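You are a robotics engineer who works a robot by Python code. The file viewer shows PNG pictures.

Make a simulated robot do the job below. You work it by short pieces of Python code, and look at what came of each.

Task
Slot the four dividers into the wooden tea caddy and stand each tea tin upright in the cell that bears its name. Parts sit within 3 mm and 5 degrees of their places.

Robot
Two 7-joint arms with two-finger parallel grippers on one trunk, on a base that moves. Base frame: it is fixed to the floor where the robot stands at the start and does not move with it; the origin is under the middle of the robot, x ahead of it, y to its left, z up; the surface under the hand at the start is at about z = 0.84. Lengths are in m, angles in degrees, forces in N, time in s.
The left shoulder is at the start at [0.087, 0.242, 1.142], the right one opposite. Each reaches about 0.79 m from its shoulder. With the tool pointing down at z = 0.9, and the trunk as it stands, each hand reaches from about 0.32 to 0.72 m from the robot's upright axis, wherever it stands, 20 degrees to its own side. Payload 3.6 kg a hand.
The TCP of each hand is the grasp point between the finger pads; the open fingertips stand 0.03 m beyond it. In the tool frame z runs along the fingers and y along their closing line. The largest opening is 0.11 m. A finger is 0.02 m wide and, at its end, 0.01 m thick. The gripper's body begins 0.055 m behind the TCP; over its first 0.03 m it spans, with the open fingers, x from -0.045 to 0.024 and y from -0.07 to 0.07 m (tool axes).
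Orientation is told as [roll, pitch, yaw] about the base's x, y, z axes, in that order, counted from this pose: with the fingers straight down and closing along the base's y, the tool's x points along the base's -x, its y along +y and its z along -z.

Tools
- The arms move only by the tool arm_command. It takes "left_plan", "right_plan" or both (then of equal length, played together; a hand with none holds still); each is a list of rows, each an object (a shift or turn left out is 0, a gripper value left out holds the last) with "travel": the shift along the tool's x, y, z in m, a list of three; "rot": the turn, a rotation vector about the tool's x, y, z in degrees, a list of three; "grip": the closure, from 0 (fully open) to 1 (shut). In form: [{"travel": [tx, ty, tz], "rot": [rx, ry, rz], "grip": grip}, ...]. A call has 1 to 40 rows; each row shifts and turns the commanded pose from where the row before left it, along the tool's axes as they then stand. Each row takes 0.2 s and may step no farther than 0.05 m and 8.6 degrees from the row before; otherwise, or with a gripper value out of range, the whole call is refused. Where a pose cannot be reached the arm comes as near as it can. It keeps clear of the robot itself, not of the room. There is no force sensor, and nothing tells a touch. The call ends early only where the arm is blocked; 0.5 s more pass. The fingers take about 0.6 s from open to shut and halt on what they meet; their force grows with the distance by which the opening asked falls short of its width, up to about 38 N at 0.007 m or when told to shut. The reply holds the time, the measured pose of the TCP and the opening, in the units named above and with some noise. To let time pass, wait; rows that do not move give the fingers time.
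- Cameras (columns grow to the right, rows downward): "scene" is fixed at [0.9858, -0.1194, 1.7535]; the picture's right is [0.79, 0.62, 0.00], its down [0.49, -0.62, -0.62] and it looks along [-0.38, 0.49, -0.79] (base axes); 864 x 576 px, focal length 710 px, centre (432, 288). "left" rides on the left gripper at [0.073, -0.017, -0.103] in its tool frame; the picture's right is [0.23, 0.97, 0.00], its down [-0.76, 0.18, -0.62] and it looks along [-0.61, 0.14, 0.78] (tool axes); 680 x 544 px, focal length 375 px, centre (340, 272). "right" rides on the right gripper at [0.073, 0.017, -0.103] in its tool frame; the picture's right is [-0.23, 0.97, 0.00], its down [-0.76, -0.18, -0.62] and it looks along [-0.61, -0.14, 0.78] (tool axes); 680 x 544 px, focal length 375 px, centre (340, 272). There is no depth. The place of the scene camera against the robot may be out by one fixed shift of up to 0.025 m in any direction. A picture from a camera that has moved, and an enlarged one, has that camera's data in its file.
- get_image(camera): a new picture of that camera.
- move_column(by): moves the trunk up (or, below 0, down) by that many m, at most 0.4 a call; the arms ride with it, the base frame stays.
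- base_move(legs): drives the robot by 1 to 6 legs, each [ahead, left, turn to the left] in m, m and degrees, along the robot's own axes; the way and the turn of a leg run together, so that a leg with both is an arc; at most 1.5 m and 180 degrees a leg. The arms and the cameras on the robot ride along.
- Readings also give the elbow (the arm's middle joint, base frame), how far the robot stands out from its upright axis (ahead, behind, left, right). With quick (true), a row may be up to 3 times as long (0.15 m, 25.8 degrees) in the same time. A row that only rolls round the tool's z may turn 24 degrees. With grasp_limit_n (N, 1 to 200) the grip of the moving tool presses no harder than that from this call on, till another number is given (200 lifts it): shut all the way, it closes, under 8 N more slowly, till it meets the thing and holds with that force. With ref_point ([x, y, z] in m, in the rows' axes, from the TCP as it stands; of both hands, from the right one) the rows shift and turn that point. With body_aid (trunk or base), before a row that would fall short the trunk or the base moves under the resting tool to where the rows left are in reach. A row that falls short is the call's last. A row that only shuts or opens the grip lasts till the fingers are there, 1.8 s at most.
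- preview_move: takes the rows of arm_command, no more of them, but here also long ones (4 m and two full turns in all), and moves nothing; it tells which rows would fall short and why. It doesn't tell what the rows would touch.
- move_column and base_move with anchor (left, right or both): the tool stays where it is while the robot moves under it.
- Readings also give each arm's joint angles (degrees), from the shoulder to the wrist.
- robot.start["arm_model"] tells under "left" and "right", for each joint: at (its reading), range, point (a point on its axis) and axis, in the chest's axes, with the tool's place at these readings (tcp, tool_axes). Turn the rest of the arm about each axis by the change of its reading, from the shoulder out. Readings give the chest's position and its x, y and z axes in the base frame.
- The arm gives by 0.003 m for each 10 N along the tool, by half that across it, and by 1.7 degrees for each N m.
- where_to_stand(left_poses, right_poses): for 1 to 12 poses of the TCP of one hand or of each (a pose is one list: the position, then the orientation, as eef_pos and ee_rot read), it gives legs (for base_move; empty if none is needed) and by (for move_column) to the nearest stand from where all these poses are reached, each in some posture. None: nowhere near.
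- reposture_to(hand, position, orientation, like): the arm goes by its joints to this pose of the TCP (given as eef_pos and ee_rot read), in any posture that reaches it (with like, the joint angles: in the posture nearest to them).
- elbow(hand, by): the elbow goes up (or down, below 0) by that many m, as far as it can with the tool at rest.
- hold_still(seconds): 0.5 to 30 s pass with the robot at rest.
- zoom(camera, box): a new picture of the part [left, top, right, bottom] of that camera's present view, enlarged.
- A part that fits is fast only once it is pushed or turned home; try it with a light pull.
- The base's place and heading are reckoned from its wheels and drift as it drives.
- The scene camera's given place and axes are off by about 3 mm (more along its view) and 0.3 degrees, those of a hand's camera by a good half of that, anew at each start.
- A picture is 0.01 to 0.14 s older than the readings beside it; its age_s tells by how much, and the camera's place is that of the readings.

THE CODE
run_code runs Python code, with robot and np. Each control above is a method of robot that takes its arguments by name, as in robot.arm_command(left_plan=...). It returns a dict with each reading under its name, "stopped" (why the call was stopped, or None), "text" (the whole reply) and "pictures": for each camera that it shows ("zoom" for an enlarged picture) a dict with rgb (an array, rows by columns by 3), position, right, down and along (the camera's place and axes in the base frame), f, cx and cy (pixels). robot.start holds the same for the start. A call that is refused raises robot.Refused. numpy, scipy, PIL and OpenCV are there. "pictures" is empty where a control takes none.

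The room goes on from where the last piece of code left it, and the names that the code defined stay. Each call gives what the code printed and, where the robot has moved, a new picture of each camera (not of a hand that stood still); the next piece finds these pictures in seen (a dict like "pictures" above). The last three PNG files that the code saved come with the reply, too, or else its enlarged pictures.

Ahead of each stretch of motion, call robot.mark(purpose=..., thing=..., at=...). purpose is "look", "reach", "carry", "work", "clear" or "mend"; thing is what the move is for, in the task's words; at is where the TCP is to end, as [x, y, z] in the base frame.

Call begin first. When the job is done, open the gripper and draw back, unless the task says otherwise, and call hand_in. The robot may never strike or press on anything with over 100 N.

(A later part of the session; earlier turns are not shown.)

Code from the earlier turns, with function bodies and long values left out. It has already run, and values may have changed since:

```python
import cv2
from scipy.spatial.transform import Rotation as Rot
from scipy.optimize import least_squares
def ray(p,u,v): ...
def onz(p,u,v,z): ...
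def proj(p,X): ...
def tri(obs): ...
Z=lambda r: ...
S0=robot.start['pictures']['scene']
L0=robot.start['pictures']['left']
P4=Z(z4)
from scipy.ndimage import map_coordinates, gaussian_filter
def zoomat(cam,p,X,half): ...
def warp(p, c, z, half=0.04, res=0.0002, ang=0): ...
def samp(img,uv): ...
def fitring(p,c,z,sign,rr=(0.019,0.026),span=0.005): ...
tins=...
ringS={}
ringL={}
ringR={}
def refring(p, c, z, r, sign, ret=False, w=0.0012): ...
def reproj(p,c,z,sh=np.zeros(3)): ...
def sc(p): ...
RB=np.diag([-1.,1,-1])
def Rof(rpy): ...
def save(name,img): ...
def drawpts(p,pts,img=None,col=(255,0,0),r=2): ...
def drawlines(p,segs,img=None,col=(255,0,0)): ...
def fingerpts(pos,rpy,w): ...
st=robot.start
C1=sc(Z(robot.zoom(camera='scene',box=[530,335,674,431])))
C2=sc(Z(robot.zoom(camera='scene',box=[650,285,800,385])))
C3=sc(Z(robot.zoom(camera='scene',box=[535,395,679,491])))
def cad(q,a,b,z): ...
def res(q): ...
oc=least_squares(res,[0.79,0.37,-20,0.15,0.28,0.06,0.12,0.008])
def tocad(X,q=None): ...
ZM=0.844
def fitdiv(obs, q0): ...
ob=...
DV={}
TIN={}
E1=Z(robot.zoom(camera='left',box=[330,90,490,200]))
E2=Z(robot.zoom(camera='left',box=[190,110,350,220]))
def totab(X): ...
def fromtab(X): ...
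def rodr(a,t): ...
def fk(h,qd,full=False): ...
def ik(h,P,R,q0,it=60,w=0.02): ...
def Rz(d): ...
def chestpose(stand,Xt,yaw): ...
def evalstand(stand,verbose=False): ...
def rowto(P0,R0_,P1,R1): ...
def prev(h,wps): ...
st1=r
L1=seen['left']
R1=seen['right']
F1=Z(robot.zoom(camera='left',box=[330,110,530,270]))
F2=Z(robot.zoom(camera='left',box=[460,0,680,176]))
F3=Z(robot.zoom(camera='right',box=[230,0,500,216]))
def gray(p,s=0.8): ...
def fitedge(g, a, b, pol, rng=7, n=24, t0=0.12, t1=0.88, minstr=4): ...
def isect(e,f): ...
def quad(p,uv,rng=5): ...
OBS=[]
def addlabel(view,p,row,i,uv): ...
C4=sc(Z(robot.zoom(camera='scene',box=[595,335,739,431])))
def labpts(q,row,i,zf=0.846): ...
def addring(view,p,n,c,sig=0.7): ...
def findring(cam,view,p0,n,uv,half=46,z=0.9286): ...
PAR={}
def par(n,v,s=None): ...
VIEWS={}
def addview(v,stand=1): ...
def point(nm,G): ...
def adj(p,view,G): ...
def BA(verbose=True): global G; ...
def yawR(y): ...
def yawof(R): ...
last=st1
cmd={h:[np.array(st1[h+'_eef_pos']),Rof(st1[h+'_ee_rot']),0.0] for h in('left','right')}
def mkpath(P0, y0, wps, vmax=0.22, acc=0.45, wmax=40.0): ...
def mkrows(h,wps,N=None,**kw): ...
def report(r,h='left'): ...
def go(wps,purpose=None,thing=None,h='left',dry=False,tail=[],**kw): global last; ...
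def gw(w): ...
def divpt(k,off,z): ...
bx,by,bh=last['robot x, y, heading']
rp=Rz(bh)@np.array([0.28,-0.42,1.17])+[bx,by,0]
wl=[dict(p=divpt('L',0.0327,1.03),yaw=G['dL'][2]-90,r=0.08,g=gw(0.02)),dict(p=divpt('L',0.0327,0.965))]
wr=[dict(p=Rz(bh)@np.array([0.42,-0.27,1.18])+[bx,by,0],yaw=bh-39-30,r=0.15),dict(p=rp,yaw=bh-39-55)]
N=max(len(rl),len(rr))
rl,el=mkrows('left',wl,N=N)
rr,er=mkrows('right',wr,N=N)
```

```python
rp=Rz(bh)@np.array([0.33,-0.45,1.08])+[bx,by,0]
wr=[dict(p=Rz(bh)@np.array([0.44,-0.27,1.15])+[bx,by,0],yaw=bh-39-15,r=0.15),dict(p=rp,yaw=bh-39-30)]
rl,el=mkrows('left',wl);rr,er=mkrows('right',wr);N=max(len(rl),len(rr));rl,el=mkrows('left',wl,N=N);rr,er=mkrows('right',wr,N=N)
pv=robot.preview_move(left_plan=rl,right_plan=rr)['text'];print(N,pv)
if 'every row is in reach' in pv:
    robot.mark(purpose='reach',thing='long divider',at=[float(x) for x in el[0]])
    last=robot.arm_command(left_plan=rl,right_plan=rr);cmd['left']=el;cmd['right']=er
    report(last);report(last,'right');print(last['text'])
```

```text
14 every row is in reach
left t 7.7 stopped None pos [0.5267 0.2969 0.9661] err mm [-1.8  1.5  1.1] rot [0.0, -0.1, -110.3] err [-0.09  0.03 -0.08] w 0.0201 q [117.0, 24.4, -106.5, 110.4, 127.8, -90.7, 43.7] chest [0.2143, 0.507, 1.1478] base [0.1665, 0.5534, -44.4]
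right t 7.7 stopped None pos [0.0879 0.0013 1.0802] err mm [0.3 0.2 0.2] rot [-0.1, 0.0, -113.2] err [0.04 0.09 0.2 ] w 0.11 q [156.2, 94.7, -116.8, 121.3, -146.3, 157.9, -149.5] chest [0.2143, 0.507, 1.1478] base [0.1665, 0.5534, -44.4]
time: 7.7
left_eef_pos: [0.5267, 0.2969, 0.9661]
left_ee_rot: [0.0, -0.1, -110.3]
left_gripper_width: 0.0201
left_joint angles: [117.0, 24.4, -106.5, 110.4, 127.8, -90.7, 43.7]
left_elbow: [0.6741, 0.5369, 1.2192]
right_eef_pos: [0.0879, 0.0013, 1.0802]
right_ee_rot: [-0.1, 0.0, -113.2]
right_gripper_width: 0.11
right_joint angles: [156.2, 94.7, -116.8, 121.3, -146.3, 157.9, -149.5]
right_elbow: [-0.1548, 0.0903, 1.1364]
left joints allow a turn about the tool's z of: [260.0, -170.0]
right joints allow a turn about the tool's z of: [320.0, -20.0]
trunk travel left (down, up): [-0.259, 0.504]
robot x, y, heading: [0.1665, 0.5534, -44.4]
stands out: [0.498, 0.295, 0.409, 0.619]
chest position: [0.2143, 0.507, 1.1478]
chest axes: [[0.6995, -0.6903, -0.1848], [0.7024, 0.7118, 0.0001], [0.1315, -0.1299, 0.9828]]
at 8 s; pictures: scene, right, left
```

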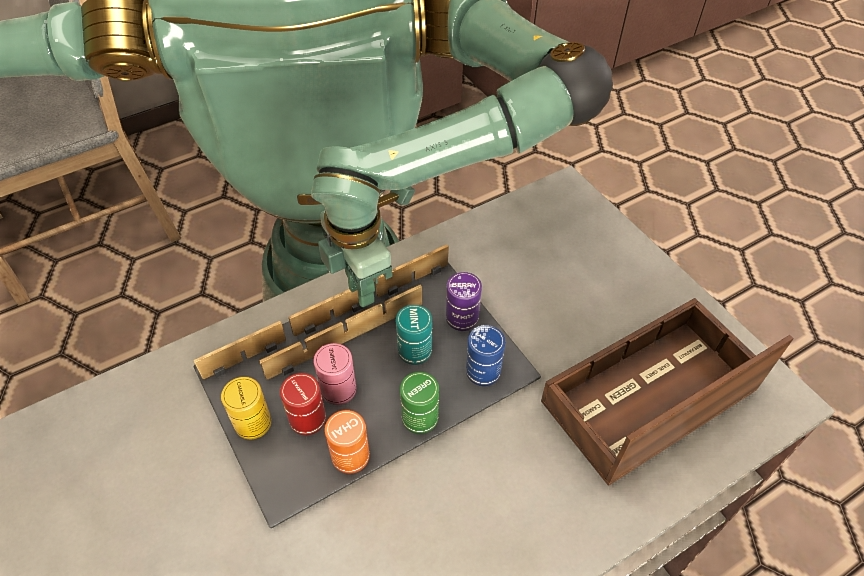

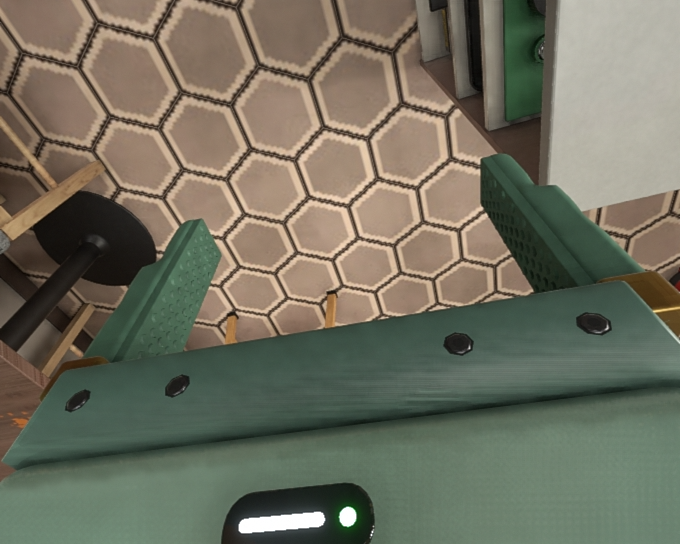

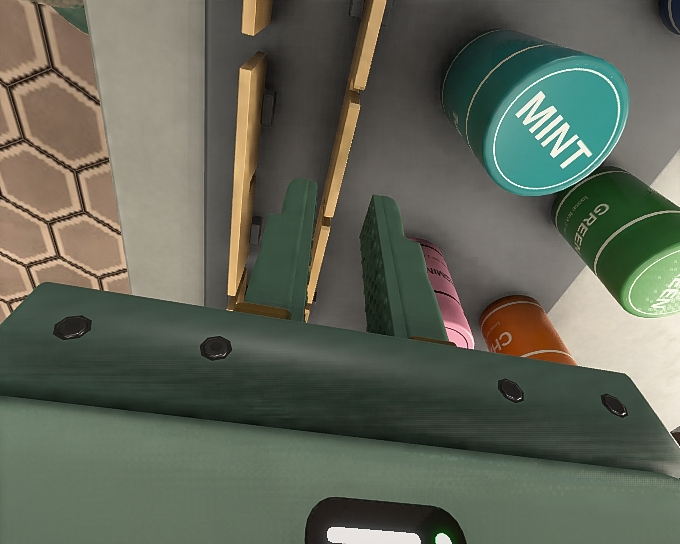

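```python
S2=seen['scene'];L2=seen['left']
d=np.abs(S2['rgb'].astype(int)-S0['rgb'].astype(int)).sum(2)
save('a.png',np.clip(d*2,0,255).astype(np.uint8))
H1=Z(robot.zoom(camera='scene',box=[260,215,476,445]))
save('b.png',H1['rgb'])
rs=[robot.get_image(camera='left') for _ in range(6)]
print(rs[0].keys())
for x in rs:print(x.get('left_eef_pos'),x['pictures']['left']['position'],x['pictures']['left']['along'])
H2=Z(robot.zoom(camera='left',box=[215,0,515,240]))
save('c.png',H2['rgb'])
```

```text
dict_keys(['stopped', 'text', 'taken', 'pictures'])
None [0.5376 0.3704 1.0688] [-0.077  -0.6207 -0.7802]
None [0.5376 0.3704 1.0688] [-0.077  -0.6207 -0.7802]
None [0.5376 0.3704 1.0688] [-0.077  -0.6207 -0.7802]
None [0.5376 0.3704 1.0688] [-0.077  -0.6207 -0.7802]
None [0.5376 0.3704 1.0688] [-0.077  -0.6207 -0.7802]
None [0.5376 0.3704 1.0688] [-0.077  -0.6207 -0.7802]
at 8 s; pictures: a.png, b.png, c.png
```

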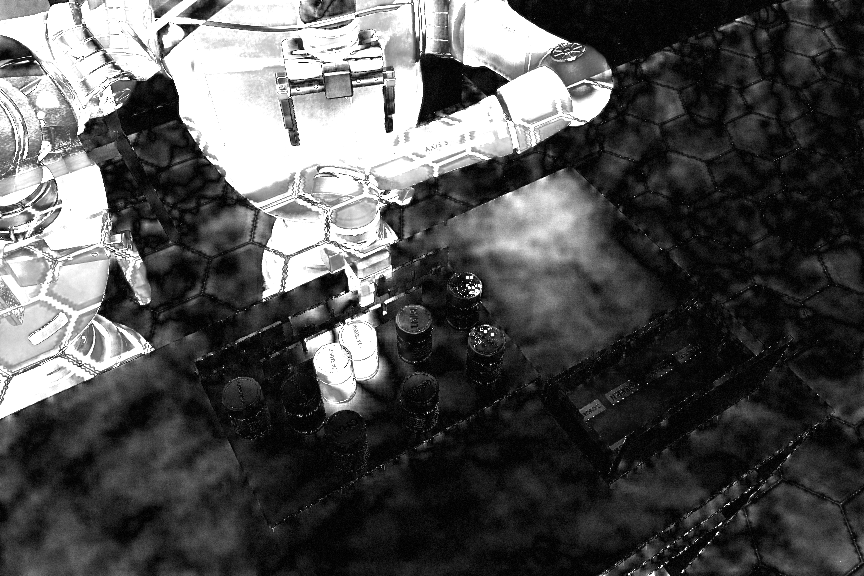

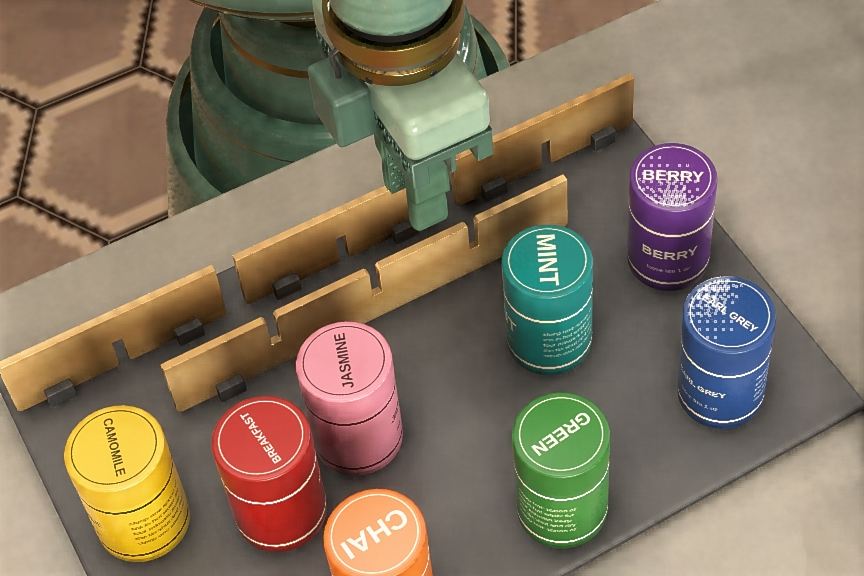

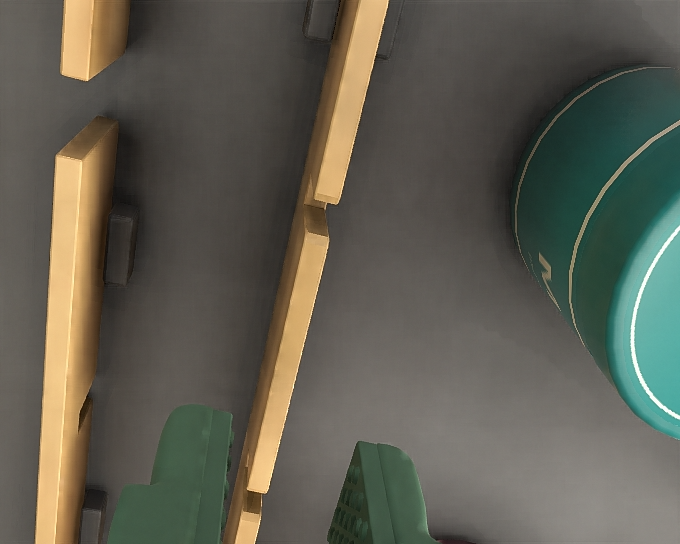

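```python
addview('L2')
findring('left','L2',L2,'mint',(560,125),half=75)
for k,uv,abc in [('s3',(61,74),(1,0,1)),('s3',(87,80),(0,0,1)),('s2',(55,154),(1,1,1)),('s2',(82,160),(0,1,1))]:
    OBS.append(('L2',H2,('div',k)+abc,uv[0],uv[1],1.5))
BA(False)
for k in['mountL','vL2','dL','ds2','ds3','ddim','ztin','cad','cdim']:print(k,G[k])
p=adj(H2,'L2',G)
segs=[(point(('div',k,a,0,1),G),point(('div',k,a,1,1),G)) for k in('s2','s3') for a in(0,1)]
ls,ll,hh,t,zm=G['ddim']
segs+=[(cad(G['dL'],-a*t,0.1,zm+hh),cad(G['dL'],-a*t,0.26,zm+hh)) for a in(0,1)]
img=drawlines(p,segs);img=drawpts(p,fingerpts(last['left_eef_pos'],last['left_ee_rot'],0.0201),img)
save('a.png',img)
for uv in[(315,195),(339,200),(307,233),(329,237),(247,488),(268,491),(361,2),(388,2)]:
    print(uv,tocad(onz(p,*uv,zm+hh),G['dL']))
Rt=Rof(last['left_ee_rot']);Pt=np.array(last['left_eef_pos'])
def ontool(p,uv,axis,val,Pt,Rt):
    o,d=ray(p,*uv);o=Rt.T@(o-Pt);d=Rt.T@d;return o+d*(val-o[axis])/d[axis]
for uv in[(232,413),(358,441)]: print(ontool(p,uv,2,0.03,Pt,Rt))
print(tocad(Pt,G['dL']))
```

```text
L2 mint [0.6107 0.3136 0.9286] 0.02172 0.014 120 vs [0.0007 0.0013]
rms 0.5065430348519169
mountL [-0.0004 -0.0011  0.0003 -0.0057  0.0209  0.1542]
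vL2 [ 0.0002 -0.0001  0.0003  0.0032  0.0122  0.0166]
dL [  0.4746   0.144  -20.2851]
ds2 [  0.4521   0.2215 -20.2858]
ds3 [  0.5015   0.3556 -20.2378]
ddim [0.1299 0.26   0.0457 0.0046 0.8469]
ztin [0.9289]
cad [  0.8011   0.3628 -20.1431]
cdim [0.1463 0.2763 0.054  0.1311 0.0067 0.0104 0.0065 0.0651 0.842  0.85  ]
(315, 195) [-0.0047  0.1988  0.8926]
(339, 200) [-0.0001  0.199   0.8926]
(307, 233) [-0.0046  0.192   0.8926]
(329, 237) [-0.0002  0.1922  0.8926]
(247, 488) [-0.0046  0.134   0.8926]
(268, 491) [0.0004 0.1343 0.8926]
(361, 2) [-0.0046  0.2292  0.8926]
(388, 2) [-0.0002  0.2302  0.8926]
[ 0.011  -0.0095  0.03  ]
[0.0108 0.0124 0.03  ]
[-0.0042  0.1615  0.9661]
at 8 s; pictures: a.png
```

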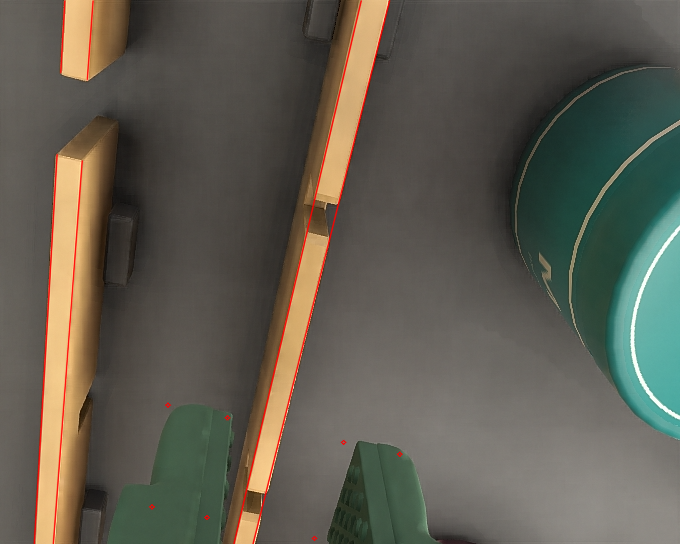

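```python
def camintool(r,h,p=None):
    p=r['pictures'][h] if p is None else p
    Rt=Rof(r[h+'_ee_rot']);return Rt.T@(np.array(p['position'])-np.array(r[h+'_eef_pos'])),Rt.T@np.array([p['right'],p['down'],p['along']]).T
def fkbase(r,h='left'):
    P,Rt=fk(h,r[h+'_joint angles']);C=np.array(r['chest axes']).T
    return np.array(r['chest position'])+C@P,C@Rt
for h in('left','right'):
    for r_ in(st,st1,last):
        a,b=camintool(r_,h,None if h in r_['pictures'] else seen[h]);print(h,a,b.T.ravel(),'fk-read',(fkbase(r_,h)[0]-r_[h+'_eef_pos'])*1000)
print(last['pictures']['left']['position'],L2['position'],H2['position'])
```

```text
left [ 0.0704 -0.015  -0.1026] [ 0.2267  0.9739  0.0033 -0.7601  0.1791 -0.6247 -0.609   0.1392  0.7809] fk-read [-0.5844  0.7295  1.0501]
left [-0.1153 -0.2211  0.0904] [-0.2321  0.9727 -0.0007 -0.7589 -0.1816 -0.6255 -0.6085 -0.1446  0.7802] fk-read [-0.8111  0.1852  2.568 ]
left [ 0.0725 -0.0153 -0.1028] [ 0.228   0.9737 -0.0011 -0.7609  0.1774 -0.6242 -0.6075  0.1431  0.7813] fk-read [ 0.2397 -0.0638 -0.0942]
right [ 0.0725  0.017  -0.1041] [-0.2259  0.9741  0.0007 -0.7612 -0.1761 -0.6242 -0.6079 -0.1416  0.7812] fk-read [-1.7373  1.825   1.0778]
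right [-0.1329 -0.3663  0.013 ] [-0.675   0.7378  0.0015 -0.5777 -0.5272 -0.6232 -0.459  -0.4215  0.7821] fk-read [-0.6673 -0.4677  0.9776]
right [ 0.0709  0.017  -0.102 ] [-0.2276  0.9738  0.001  -0.7627 -0.1776 -0.6219 -0.6053 -0.1423  0.7831] fk-read [-1.4845  0.0391  0.4259]
Traceback (most recent call last):
  File "code22", line 11, in <module>
    print(last['pictures']['left']['position'],L2['position'],H2['position'])
          ~~~~~~~~~~~~~~~~^^^^^^^^
KeyError: 'left'
at 8 s; pictures: none, as the robot has not moved
```

```python
MA=np.array([[0.2272,0.9738,0],[-0.7611,0.1776,-0.6238],[-0.6075,0.1417,0.7816]]).T
U,_,Vt=np.linalg.svd(MA);MA=U@Vt;MP=np.array([0.073,-0.017,-0.103])
def tcpcam(p):
    A=np.array([p['right'],p['down'],p['along']],float).T;U,_,Vt=np.linalg.svd(A);A=U@Vt
    R=A@MA.T;return np.array(p['position'])-R@MP,R
def rpy(R): return Rot.from_matrix(R@RB).as_euler('xyz',degrees=True)
for p,r_ in((L0,st),(L1,st1),(L2,last)):
    P,R=tcpcam(p);print(P,rpy(R),'read',r_['left_eef_pos'],r_['left_ee_rot'],'fk',fkbase(r_)[0],rpy(fkbase(r_)[1]))
print(cmd['left'][0],rpy(cmd['left'][1]))
K1=Z(robot.zoom(camera='left',box=[265,160,425,288]))
K2=sc(Z(robot.zoom(camera='scene',box=[300,235,444,331])))
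```

```text
[0.4447 0.3733 1.1595] [ -0.0667  -0.0039 -39.226 ] read [0.4415, 0.3738, 1.1598] [0.1, 0.1, -39.2] fk [0.4409 0.3745 1.1609] [  0.0285  -0.0502 -39.182 ]
[0.7473 0.509  1.1593] [ -0.0574   0.0357 -83.8059] read [0.7447, 0.5093, 1.1592] [0.0, 0.0, -83.7] fk [0.7439 0.5095 1.1618] [  0.096   -0.0105 -83.782 ]
[0.5283 0.2958 0.966 ] [   0.0687   -0.11   -110.2559] read [0.5267, 0.2969, 0.9661] [0.0, -0.1, -110.3] fk [0.5269 0.2968 0.966 ] [   0.0112   -0.0276 -110.2785]
[0.5285 0.2954 0.965 ] [   0.       0.    -110.219]
at 8 s; pictures: 076_zoom.png, 077_zoom.png
```

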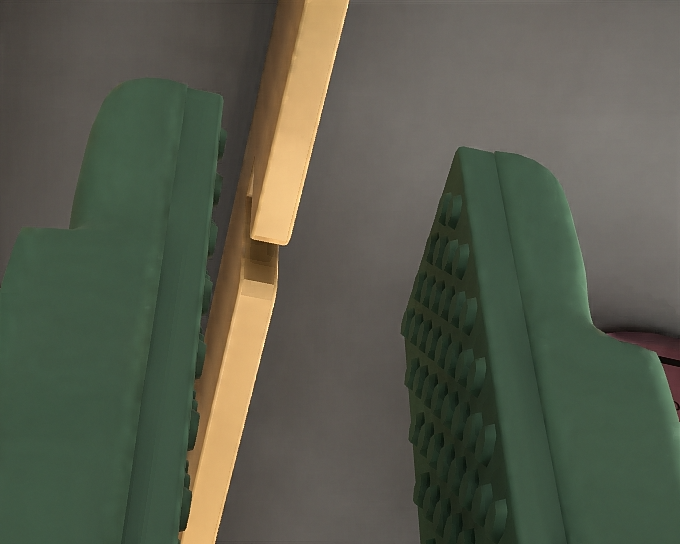

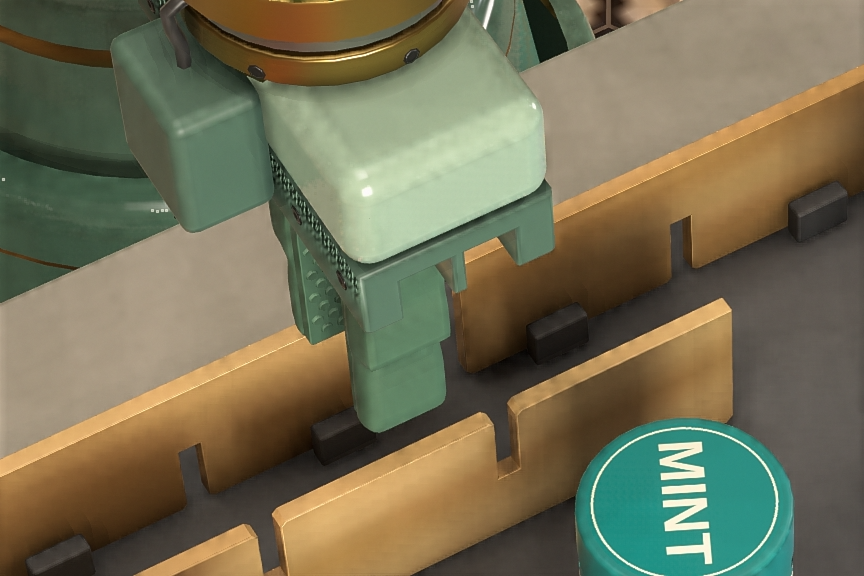

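```python
P2_,R2_=tcpcam(L2)
for uv in[(223,97),(459,148),(402,330)]: print(ontool(K1,uv,2,0.03,P2_,R2_))
P0_,R0_=tcpcam(L0)
for p,uv in[(P4,(209,205)),(P4,(651,299)),(P4,(619,355))]: print(ontool(p,uv,2,0.03,P0_,R0_))
# add finger observations (tool frame), no per-view noise
par('fin',[0.01,0.001,0.03],[.001,.001,.0007])
_point0=point
def point(nm,G):
    if nm[0]=='fin':
        _,sx,sy,w,Pt,Rt=nm;fx,fd,fz=G['fin'];return Pt+Rt@np.array([sx*fx,sy*(w/2+fd),fz])
    return _point0(nm,G)
for sx,sy,uv in[(1,-1,(223,97)),(1,1,(459,148)),(-1,1,(402,330))]:OBS.append(('Lf',K1,('fin',sx,sy,0.02,P2_,R2_),uv[0],uv[1],2.5))
for sx,sy,uv in[(1,-1,(209,205)),(1,1,(651,299)),(-1,1,(619,355))]:OBS.append(('Lf',P4,('fin',sx,sy,0.11,P0_,R0_),uv[0],uv[1],1.5))
BA(False)
for k in['mountL','fin','vL2','dL','ds2','ds3','ddim','ztin','cad','cdim','S']:print(k,G[k])
print('tcp in divider frame',tocad(P2_,G['dL']))
pS=adj(K2,'S',G)
save('a.png',drawpts(pS,fingerpts(P2_,rpy(R2_),0.02)+[P2_+R2_@np.array([x,0.06,-0.055]) for x in(-.024,.024)]))
```

```text
[ 0.01   -0.0111  0.03  ]
[0.01   0.0109 0.03  ]
[-0.0104  0.011   0.03  ]
[ 0.01   -0.0564  0.03  ]
[0.0103 0.0566 0.03  ]
[-0.0085  0.056   0.03  ]
rms 0.5390007450758045
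  big Lf ('fin', -1, 1, 0.11, array([0.4447, 0.3733, 1.1595]), array([[-0.7747,  0.6324, -0.0007],
       [ 0.6324,  0.7747, -0.0009],
       [-0.0001, -0.0012, -1.    ]])) [-0.8407  3.0871]
mountL [-0.     -0.0003  0.0013 -0.0163 -0.0055  0.1855]
fin [0.0101 0.0009 0.03  ]
vL2 [ 0.0003 -0.0003  0.0003  0.0092  0.0177  0.0157]
dL [  0.4748   0.1427 -20.3202]
ds2 [  0.4523   0.2203 -20.3182]
ds3 [  0.5018   0.3544 -20.2772]
ddim [0.13   0.2602 0.0458 0.0046 0.8464]
ztin [0.9285]
cad [  0.8016   0.3614 -20.179 ]
cdim [0.1464 0.2764 0.054  0.1312 0.0067 0.0104 0.0065 0.0651 0.8415 0.8495]
S [-0.0021  0.0003 -0.0041  0.0971  0.1213 -0.2558]
tcp in divider frame [-0.003   0.1622  0.966 ]
at 8 s; pictures: a.png
```

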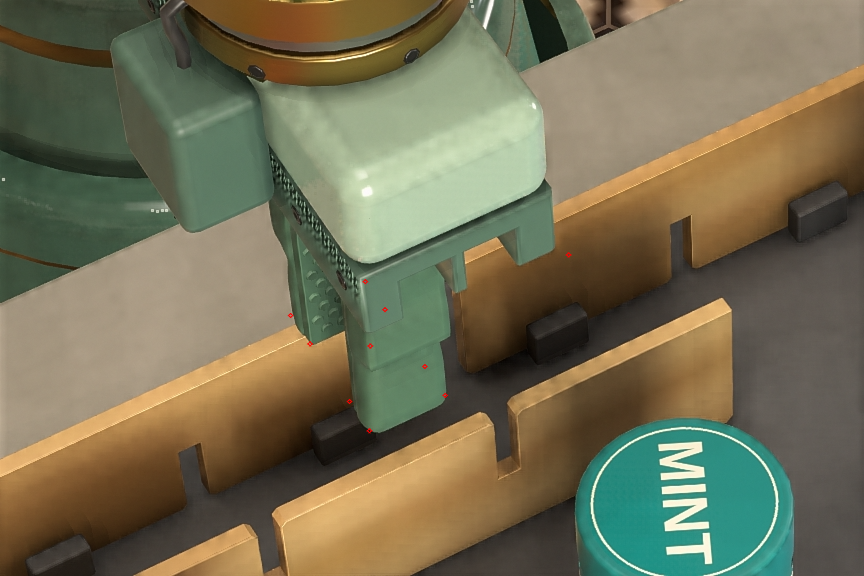

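```python
for uv in[(368,333),(554,250),(520,265)]: print(ontool(pS,uv,2,-0.055,P2_,R2_))
OFF=P2_-cmd['left'][0]   # actual minus commanded
print(OFF)
tgt=divpt('L',0.0325,0.9065)-OFF
r=go([dict(p=tgt,yaw=G['dL'][2]-90,v=0.09)],'reach','long divider',tail=[dict(grip=1.0)])
```

```text
[-0.0228  0.0567 -0.055 ]
[ 0.022   0.0572 -0.055 ]
[ 0.0137  0.0571 -0.055 ]
[-0.0002  0.0004  0.001 ]
left t 9.5 stopped None pos [0.5295 0.2956 0.9069] err mm [0.2 0.  1.4] rot [-0.1, 0.0, -110.3] err [0.03 0.09 0.02] w 0.0036 q [109.6, 23.7, -109.1, 109.5, 118.0, -86.3, 43.5] chest [0.2143, 0.5069, 1.1477] base [0.1665, 0.5534, -44.4]
at 10 s; pictures: scene, left
```

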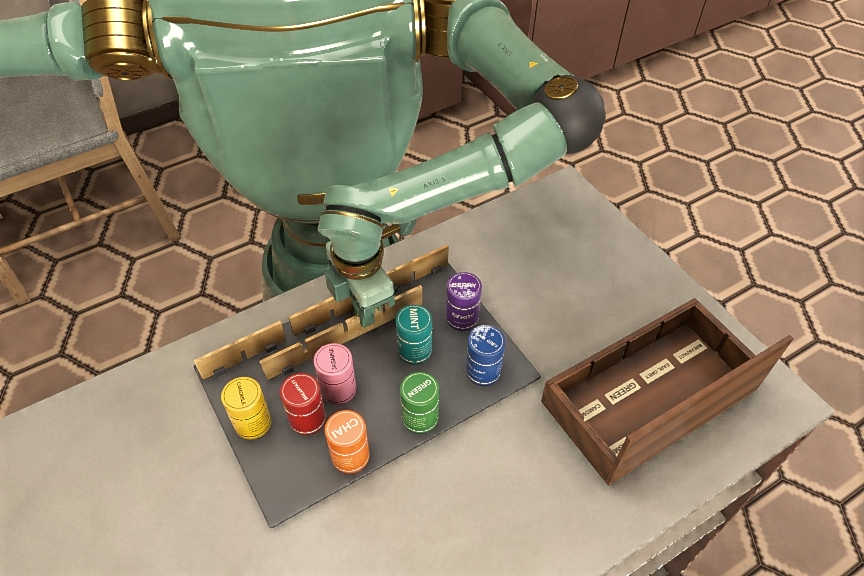

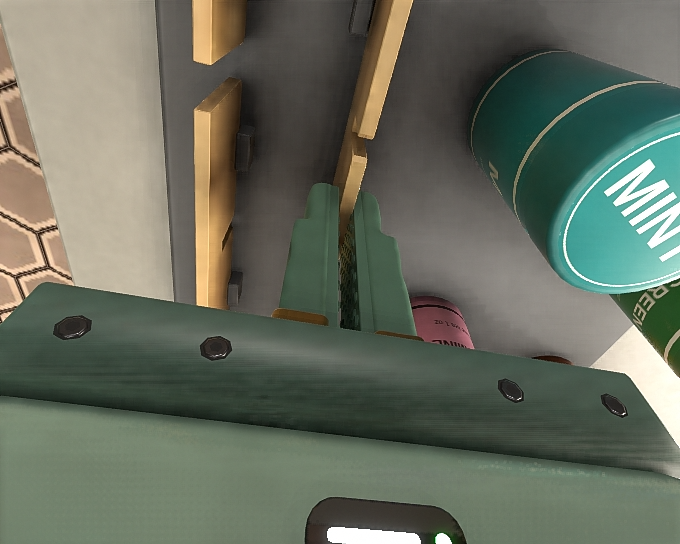

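```python
L3=seen['left'];P3_,R3_=tcpcam(L3);print('tcp',P3_,rpy(R3_),tocad(P3_,G['dL']))
M3=Z(robot.zoom(camera='left',box=[260,0,480,176]))
def cpt(a,b,z):
    D,L=G['cdim'][:2];return cad(G['cad'],D/2+a,L/2+b,z)
P=cmd['left'][0]
wps=[dict(p=P+[0,0,0.03],v=0.08,r=0.005),dict(p=[P[0],P[1],1.025],r=0.035),dict(p=cpt(0,0.0325,1.025),yaw=G['cad'][2]-90,r=0.05),dict(p=cpt(0,0.0325,0.968)-OFF,v=0.12)]
r=go(wps,'carry','long divider')
```

```text
tcp [0.5303 0.296  0.906 ] [  -0.2409    0.064  -110.263 ] [-0.0012  0.163   0.906 ]
left t 14.2 stopped None pos [0.9281 0.4966 0.9688] err mm [-1.3  0.6  1.8] rot [-0.1, 0.0, -110.3] err [ 0.03  0.09 -0.12] w 0.0036 q [107.6, 53.5, -100.1, 55.9, 130.3, -107.5, -29.5] chest [0.2137, 0.5076, 1.1478] base [0.1665, 0.5534, -44.4]
at 14 s; pictures: scene, left, 081_zoom.png
```

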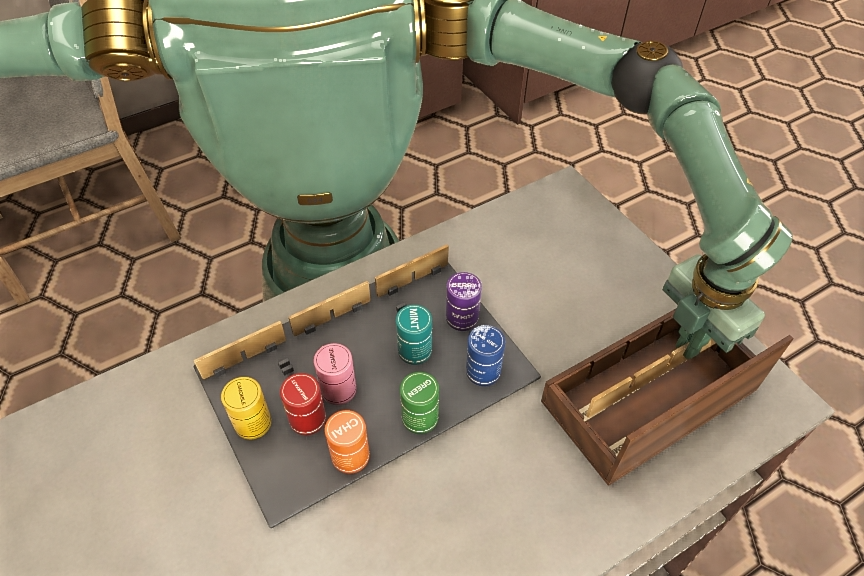

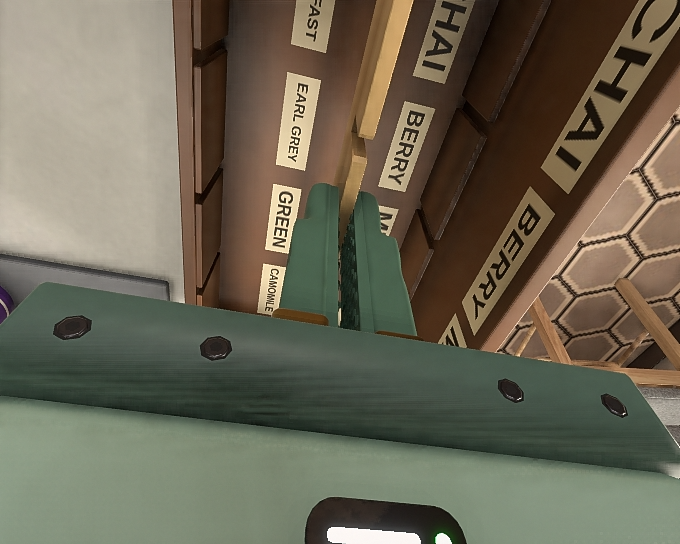

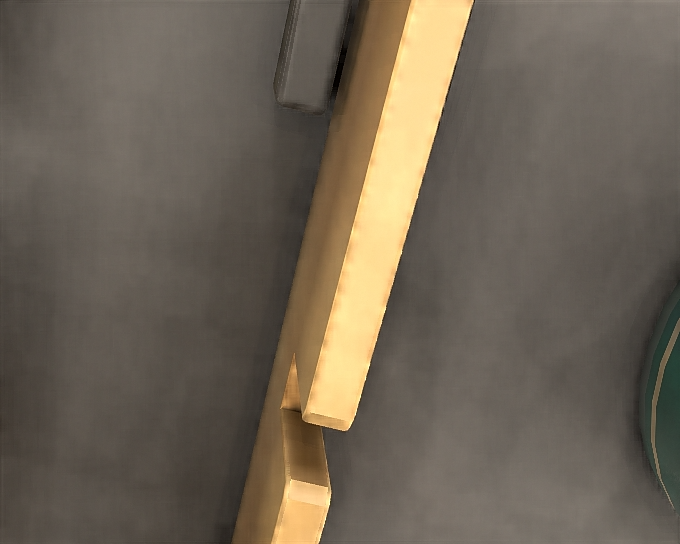

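```python
L4=seen['left'];P4_,R4_=tcpcam(L4);print('tcp',P4_,rpy(R4_),tocad(P4_,G['cad']))
M4=Z(robot.zoom(camera='left',box=[260,0,480,176]))
M5=Z(robot.zoom(camera='left',box=[170,0,520,280]))
N1=sc(Z(robot.zoom(camera='scene',box=[545,355,689,451])))
N2=sc(Z(robot.zoom(camera='scene',box=[640,295,784,391])))
def labq(row,i): return np.array([point(('lab',row,i,k),G) for k in range(4)])
def boxsegs(f,A,B,C):
    s=[]
    for a in A:
        for b in B:s.append((f(a,b,C[0]),f(a,b,C[1])))
    for c in C:
        for a in A:s.append((f(a,B[0],c),f(a,B[1],c)))
        for b in B:s.append((f(A[0],b,c),f(A[1],b,c)))
    return s
ls,ll,hh,t,zm=G['ddim']
ft=lambda a,b,c:P4_+R4_@np.array([a,b,c])
segs=boxsegs(ft,(-0.163,0.097),(-t/2,t/2),(0.0138,0.0596))
p=adj(M5,'Lf',G);img=drawlines(p,segs);img=drawpts(p,np.concatenate([labq(r_,i) for r_ in(0,1) for i in range(4)]),img,col=(0,255,255));save('a.png',img)
for nm,N in(('b',N1),('c',N2)):
    p=adj(N,'S',G);img=drawlines(p,segs);img=drawpts(p,[point(('cad',a,b,'H'),G) for a in('m-','m+') for b in('i','Li')],img,col=(0,255,255));save(nm+'.png',img)
```

```text
tcp [0.932  0.4959 0.9684] [  -0.0648    0.0444 -110.3471] [0.076  0.1712 0.9684]
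at 14 s; pictures: a.png, b.png, c.png
```

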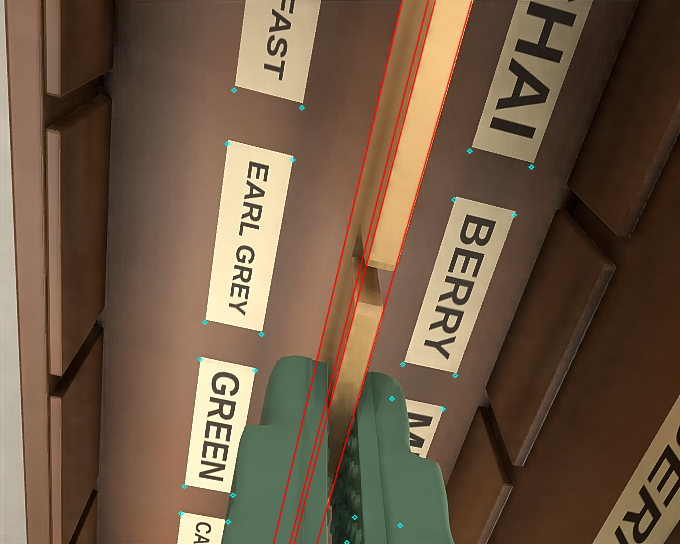

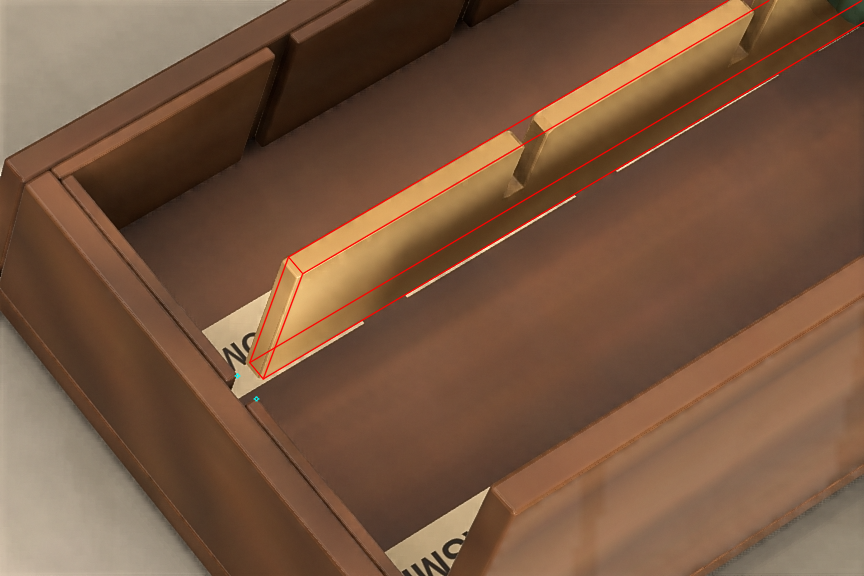

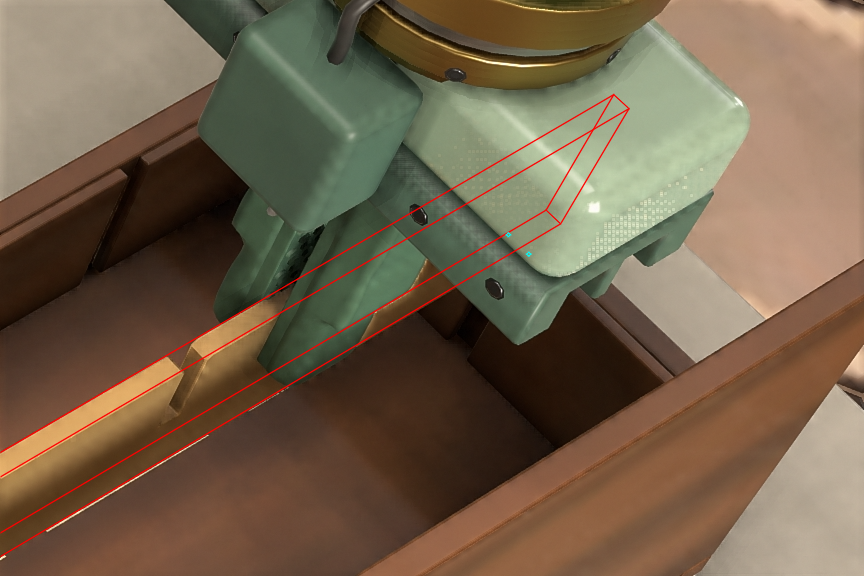

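```python
C3b=Z(robot.zoom(camera='scene',box=[535,395,679,491]))
a=C3['rgb'][300:570,150:600].astype(np.float32).mean(2);b=C3b['rgb'][300:570,150:600].astype(np.float32).mean(2)
print('caddy shift px',cv2.phaseCorrelate(a,b,cv2.createHanningWindow(a.shape[::-1],cv2.CV_32F)))
addview('L4')
def addlab2(view,p,row,i,use=(0,1,2,3)):
    uv,e=quad(p,proj(adj(p,view,G),labq(row,i)),rng=6);print(row,i,round(e,2))
    for k in use:OBS.append((view,p,('lab',row,i,k),uv[k][0],uv[k][1],0.7))
addlab2('L4',M5,0,2);addlab2('L4',M5,1,2);addlab2('L4',M5,0,1,(0,1,2))
for uv,nm in[((51,95),('i','2+','H')),((52,129),('i','2-','H'))]:pass
BA(False)
for k in['mountL','fin','vL2','vL4','ddim','ztin','cad','cdim','lab','S']:print(k,G[k])
def truetcp(p,view):
    q=adj(p,view,G);A=np.array([q['right'],q['down'],q['along']]).T
    d=G['mountL'];A0=A@Rot.from_rotvec(d[3:],degrees=True).as_matrix().T;o=q['position']-A0@d[:3]
    R=A0@MA.T;return o-R@MP,R
Pt,Rt=truetcp(L4,'L4');print(tocad(Pt,G['cad']),rpy(Rt))
p=adj(M4,'L4',G);save('a.png',M4['rgb'])
big=cv2.resize(N1['rgb'][220:440,170:400],None,fx=3.5,fy=3.5,interpolation=cv2.INTER_CUBIC);save('b.png',big)
```

```text
caddy shift px ((0.13997945970399428, 0.17935107472806067), 0.9915214031203784)
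0 2 0.07
1 2 0.08
0 1 0.58
rms 0.5280271691941849
  big Lf ('fin', -1, 1, 0.11, array([0.4447, 0.3733, 1.1595]), array([[-0.7747,  0.6324, -0.0007],
       [ 0.6324,  0.7747, -0.0009],
       [-0.0001, -0.0012, -1.    ]])) [-0.887   3.1366]
mountL [-0.0001 -0.0003  0.0014 -0.0155  0.0288  0.1581]
fin [0.0101 0.0009 0.03  ]
vL2 [ 0.0004 -0.0003  0.0003  0.0119  0.0232  0.0164]
vL4 [-0.      0.0001  0.0002 -0.0126 -0.004  -0.0009]
ddim [0.1301 0.2604 0.0458 0.0046 0.8461]
ztin [0.9283]
cad [  0.802    0.3617 -20.1327]
cdim [0.1465 0.2767 0.0541 0.1314 0.0067 0.0104 0.0065 0.0652 0.8412 0.8493]
lab [0.0416 0.0651 0.0181 0.0145 0.0651 0.0522]
S [-0.0015  0.0002 -0.0034  0.0832  0.108  -0.3008]
[0.0759 0.1705 0.9683] [  -0.0656    0.0313 -110.3488]
at 14 s; pictures: a.png, b.png
```

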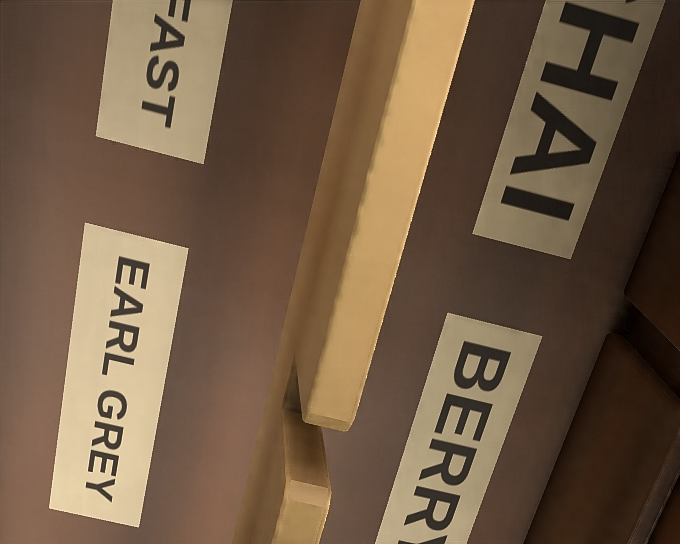

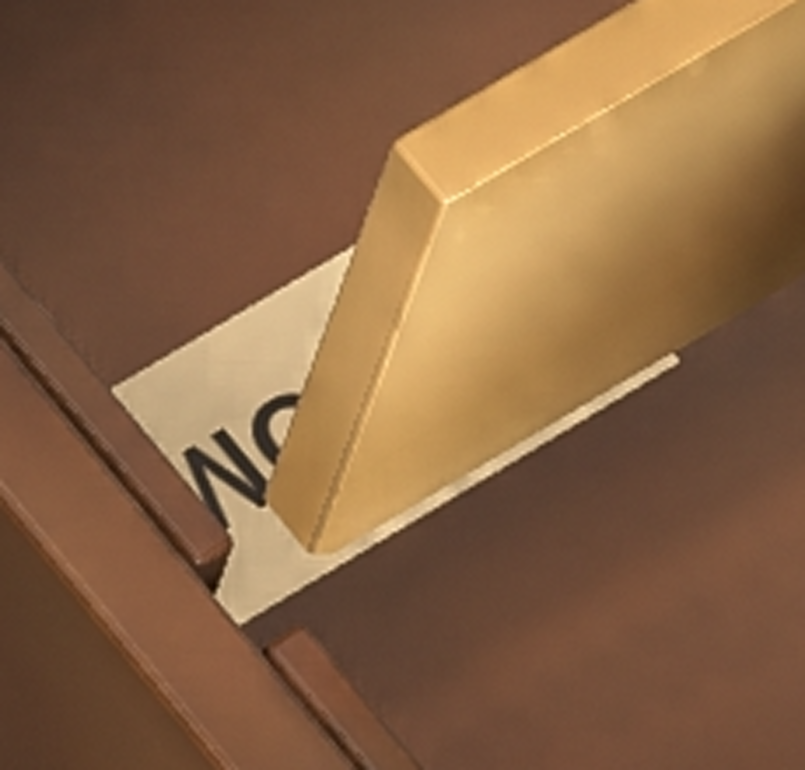

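```python
D,L=G['cdim'][:2]
ztt=0.906-(G['ddim'][4]+G['ddim'][2]);print('top in tool z',ztt)
for uv in[(306,413),(353,420),(284,500),(329,505),(412,1),(473,1)]:
    X=ontool(p,uv,2,ztt,Pt,Rt);print(X,tocad(Pt+Rt@X,G['cad'])-[D/2,L/2,0])
pS=adj(N1,'S',G)
for uv in[(282.9,260.9),(297.1,278.0)]:print('end',tocad(onz(pS,*uv,Pt[2]-ztt),G['cad'])-[D/2,L/2,0])
for uv in[(235.1,374.9),(257.1,399.4),(170+197/3.5,220+567/3.5),(170+272/3.5,220+648/3.5)]:print('slot',tocad(onz(pS,*uv,G['cdim'][8]+G['cdim'][2]),G['cad'])-[D/2,L/2,0])
g=gray(N1);g2=gray(N2)
for nm,gg,pp,a,b,pol in[('rear edge',g,pS,(300,251),(500,137),1),('rear edge',g,pS,(545,111),(720,9),1),('rear2',g2,adj(N2,'S',G),(5,446),(160,357),1)]:
    e=fitedge(gg,a,b,pol,rng=5);print(nm,[tocad(onz(pp,*e[k],Pt[2]-ztt),G['cad'])-[D/2,L/2,0] for k in(0,1)],e[2])
save('b.png',N1['rgb'])
```

```text
top in tool z 0.01410671723271173
[ 0.0363 -0.0024  0.0141] [0.0004 0.0684 0.9542]
[0.0367 0.0023 0.0141] [0.0051 0.0688 0.9542]
[ 0.0272 -0.0023  0.0141] [0.0004 0.0593 0.9542]
[0.0277 0.0024 0.0141] [0.0051 0.0598 0.9542]
[ 0.0702 -0.0025  0.0141] [0.0004 0.1023 0.9542]
[0.0713 0.0023 0.0141] [0.0052 0.1034 0.9542]
end [ 0.     -0.1317  0.9542]
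end [ 0.0047 -0.1317  0.9542]
slot [-0.0037 -0.1283  0.8953]
slot [ 0.0034 -0.1279  0.8953]
slot [-0.0034 -0.131   0.8953]
slot [ 0.0035 -0.1306  0.8953]
rear edge [array([-0.0001, -0.1271,  0.9542]), array([ 0.0002, -0.0732,  0.9542])] 0.03691841447622479
rear edge [array([ 0.0002, -0.0607,  0.9542]), array([ 0.0004, -0.011 ,  0.9542])] 0.05406197723769579
rear2 [array([ 0.0002, -0.0514,  0.9542]), array([ 0.0004, -0.0073,  0.9542])] 0.05147020261587998
at 14 s; pictures: b.png
```

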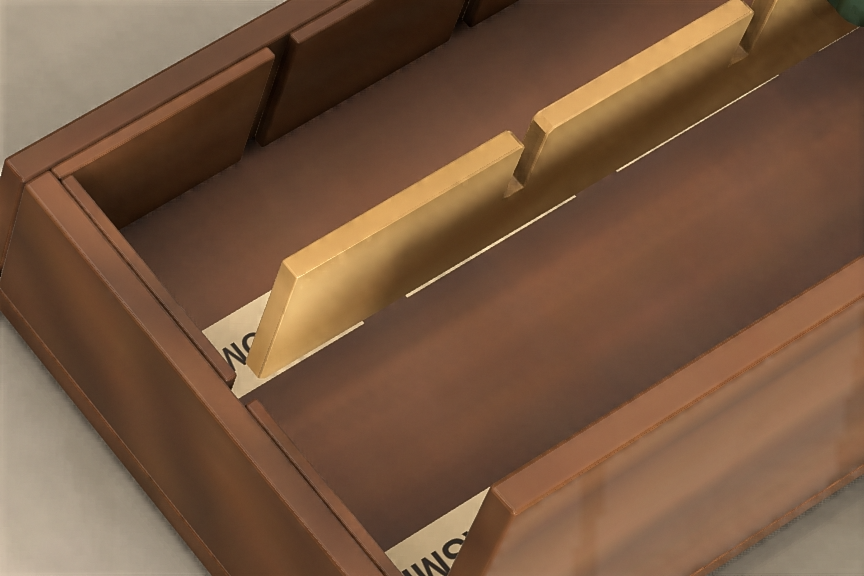

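```python
def cvec(a,b,z): return Rz(G['cad'][2])@np.array([a,b,z])
r=go([dict(p=cmd['left'][0]+cvec(-0.0026,0.0013,-0.0102),yaw=yawof(cmd['left'][1])+0.12,v=0.04)],'carry','long divider')
```

```text
left t 15.0 stopped None pos [0.9272 0.4983 0.9588] err mm [-0.2  0.2  2. ] rot [-0.1, 0.0, -110.3] err [ 0.03  0.09 -0.24] w 0.0036 q [106.5, 54.3, -100.0, 57.2, 129.3, -106.0, -29.6] chest [0.2138, 0.5076, 1.1478] base [0.1665, 0.5534, -44.4]
at 15 s; pictures: scene, left
```

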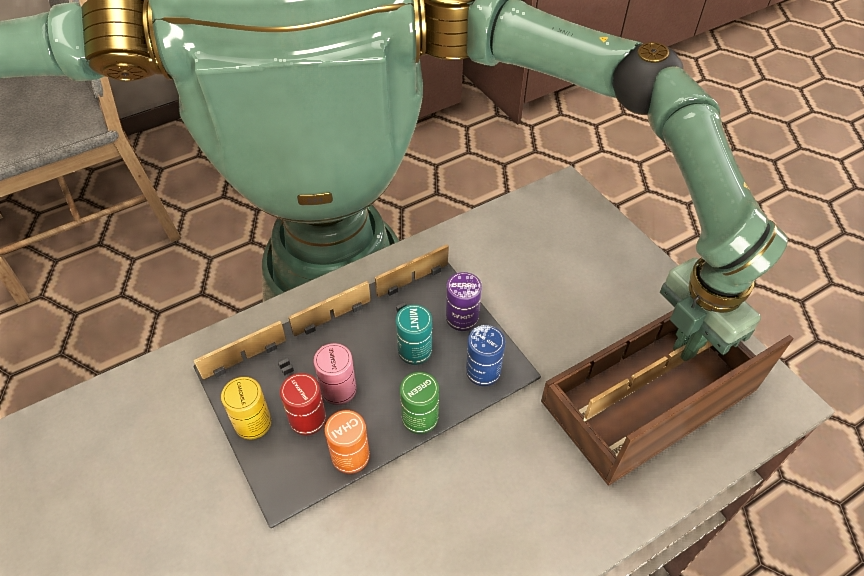

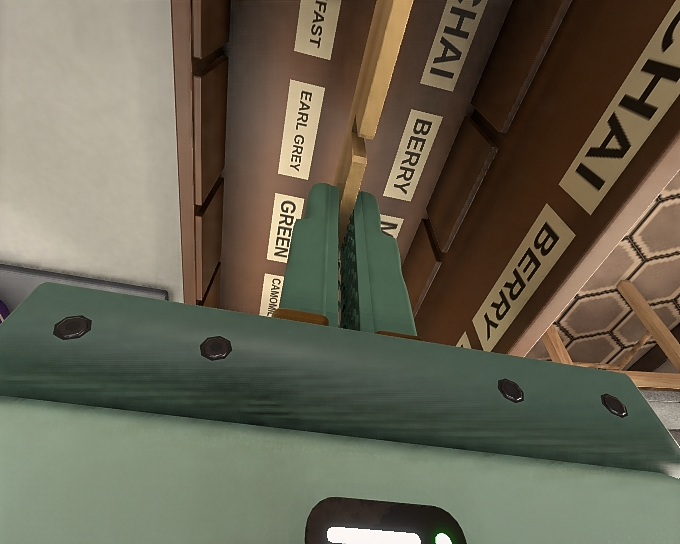

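```python
def pnp(p,full=None,labs=None,verbose=True):
    # true TCP pose from floor labels seen in picture p (left camera)
    obs=[];pa=adj(p,'Lf',G);H_,W_=p['rgb'].shape[:2]
    for row,i in (labs or []):
        try: uv,e=quad(p,proj(pa,labq(row,i)),rng=7)
        except Exception as ex: continue
        if e<0.25: obs+=[(X,u) for X,u in zip(labq(row,i),uv)]
    def f(d):
        g=dict(G);g['vLx']=d;q=adj(p,'Lx',g)
        return np.r_[np.concatenate([(proj(q,X)-u)/0.6 for X,u in obs]) if obs else [],d/np.array([.0006]*3+[.08]*3)]
    o=least_squares(f,np.zeros(6),x_scale=[.001]*3+[.1]*3);G['vLx']=o.x
    if verbose:print('pnp',len(obs),'pts; corr',o.x,'rms',np.sqrt(np.mean(o.fun**2)))
    return truetcp(p,'Lx')
def cc(X): return tocad(X,G['cad'])-[G['cdim'][0]/2,G['cdim'][1]/2,0]
M5=Z(robot.zoom(camera='left',box=[170,0,520,280]))
Pt,Rt=pnp(M5,labs=[(0,2),(1,2)]);print(cc(Pt),rpy(Rt))
print('ends',[cc(Pt+Rt@np.array([x,0,0.06])) for x in(0.032+0.065,0.032-0.1952)])
N1=sc(Z(robot.zoom(camera='scene',box=[545,355,689,451])));pS=adj(N1,'S',G)
segs=boxsegs(lambda a,b,c:Pt+Rt@np.array([a,b,c]),(0.032-0.1952,0.097),(-t/2,t/2),(0.0141,0.060))
img=drawlines(pS,segs)
save('a.png',np.hstack([cv2.resize(x[250:450,170:370],None,fx=3,fy=3,interpolation=cv2.INTER_CUBIC) for x in(N1['rgb'],img)]))
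```

```text
pnp 8 pts; corr [ 0.0005  0.0003  0.0002 -0.0215  0.0277  0.0011] rms 0.25133859467942576
[-0.0002  0.033   0.9585] [   0.0303    0.075  -110.3148]
ends [array([0.0001, 0.1301, 0.8987]), array([-0.0007, -0.1301,  0.8983])]
at 15 s; pictures: a.png
```

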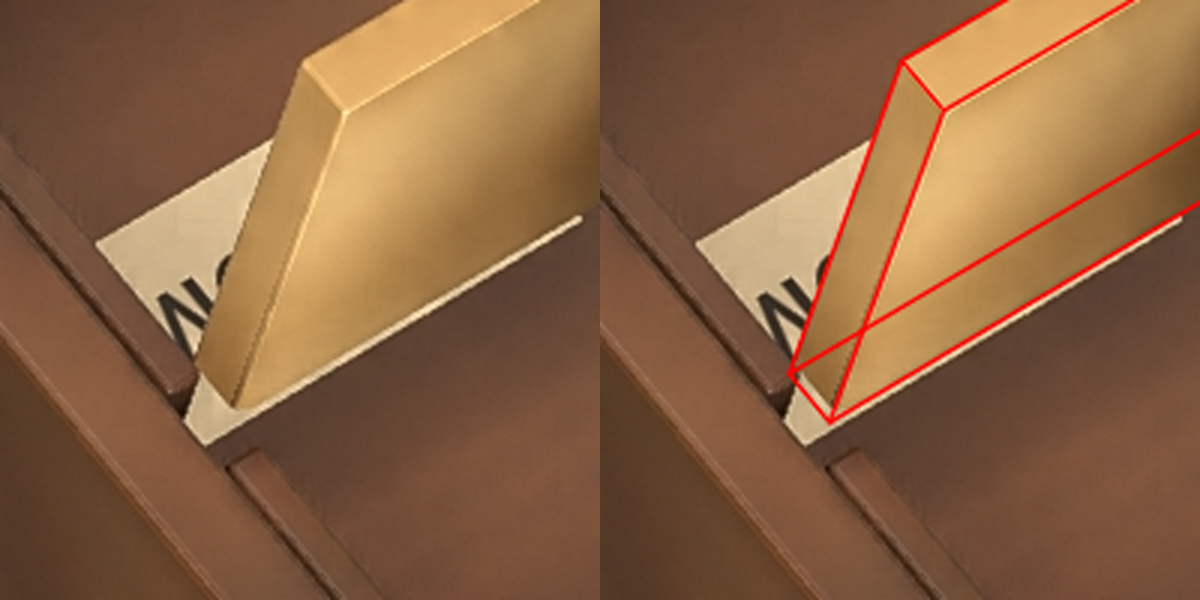

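```python
def snap(): return robot.get_image(camera='left')['pictures']['left']
def patchshift(a,b,box):
    x0,y0,x1,y1=box;A=a['rgb'][y0:y1,x0:x1].astype(np.float32).mean(2);B=b['rgb'][y0:y1,x0:x1].astype(np.float32).mean(2)
    return cv2.phaseCorrelate(A,B,cv2.createHanningWindow(A.shape[::-1],cv2.CV_32F))
p0=snap();z0=tcpcam(p0)[0]
r=go([dict(p=cmd['left'][0]+cvec(0.0002,0,-0.010),yaw=yawof(cmd['left'][1])+0.15,v=0.03)],'work','long divider')
p1=snap();z1=tcpcam(p1)[0];ps=patchshift(p0,p1,(346,116,378,170));print(cc(z1),z1-z0,rpy(tcpcam(p1)[1]),ps)
if abs(z1[2]-z0[2]+0.010)<0.001 and np.hypot(*ps[0])<0.6:
    r=go([dict(p=cmd['left'][0]+cvec(0,0,-0.0392),v=0.05)],'work','long divider')
    p2=snap();print(cc(tcpcam(p2)[0]),rpy(tcpcam(p2)[1]),patchshift(p0,p2,(346,116,378,170)))
N1=sc(Z(robot.zoom(camera='scene',box=[545,355,689,451])))
```

```text
left t 15.7 stopped None pos [0.9287 0.4996 0.9489] err mm [1.1 1.5 2.1] rot [-0.1, -0.7, -110.4] err [-0.62  0.34 -0.49] w 0.0036 q [105.1, 54.4, -99.5, 56.9, 128.8, -104.3, -30.9] chest [0.2135, 0.5078, 1.1479] base [0.1665, 0.5534, -44.4]
[-0.0007  0.0343  0.9502] [ 0.0004  0.0009 -0.0083] [  -0.0649   -0.6332 -110.4204] ((-0.1874238840567486, -1.8614093598351005), 0.6995941069391038)
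at 16 s; pictures: scene, left, 099_zoom.png
```

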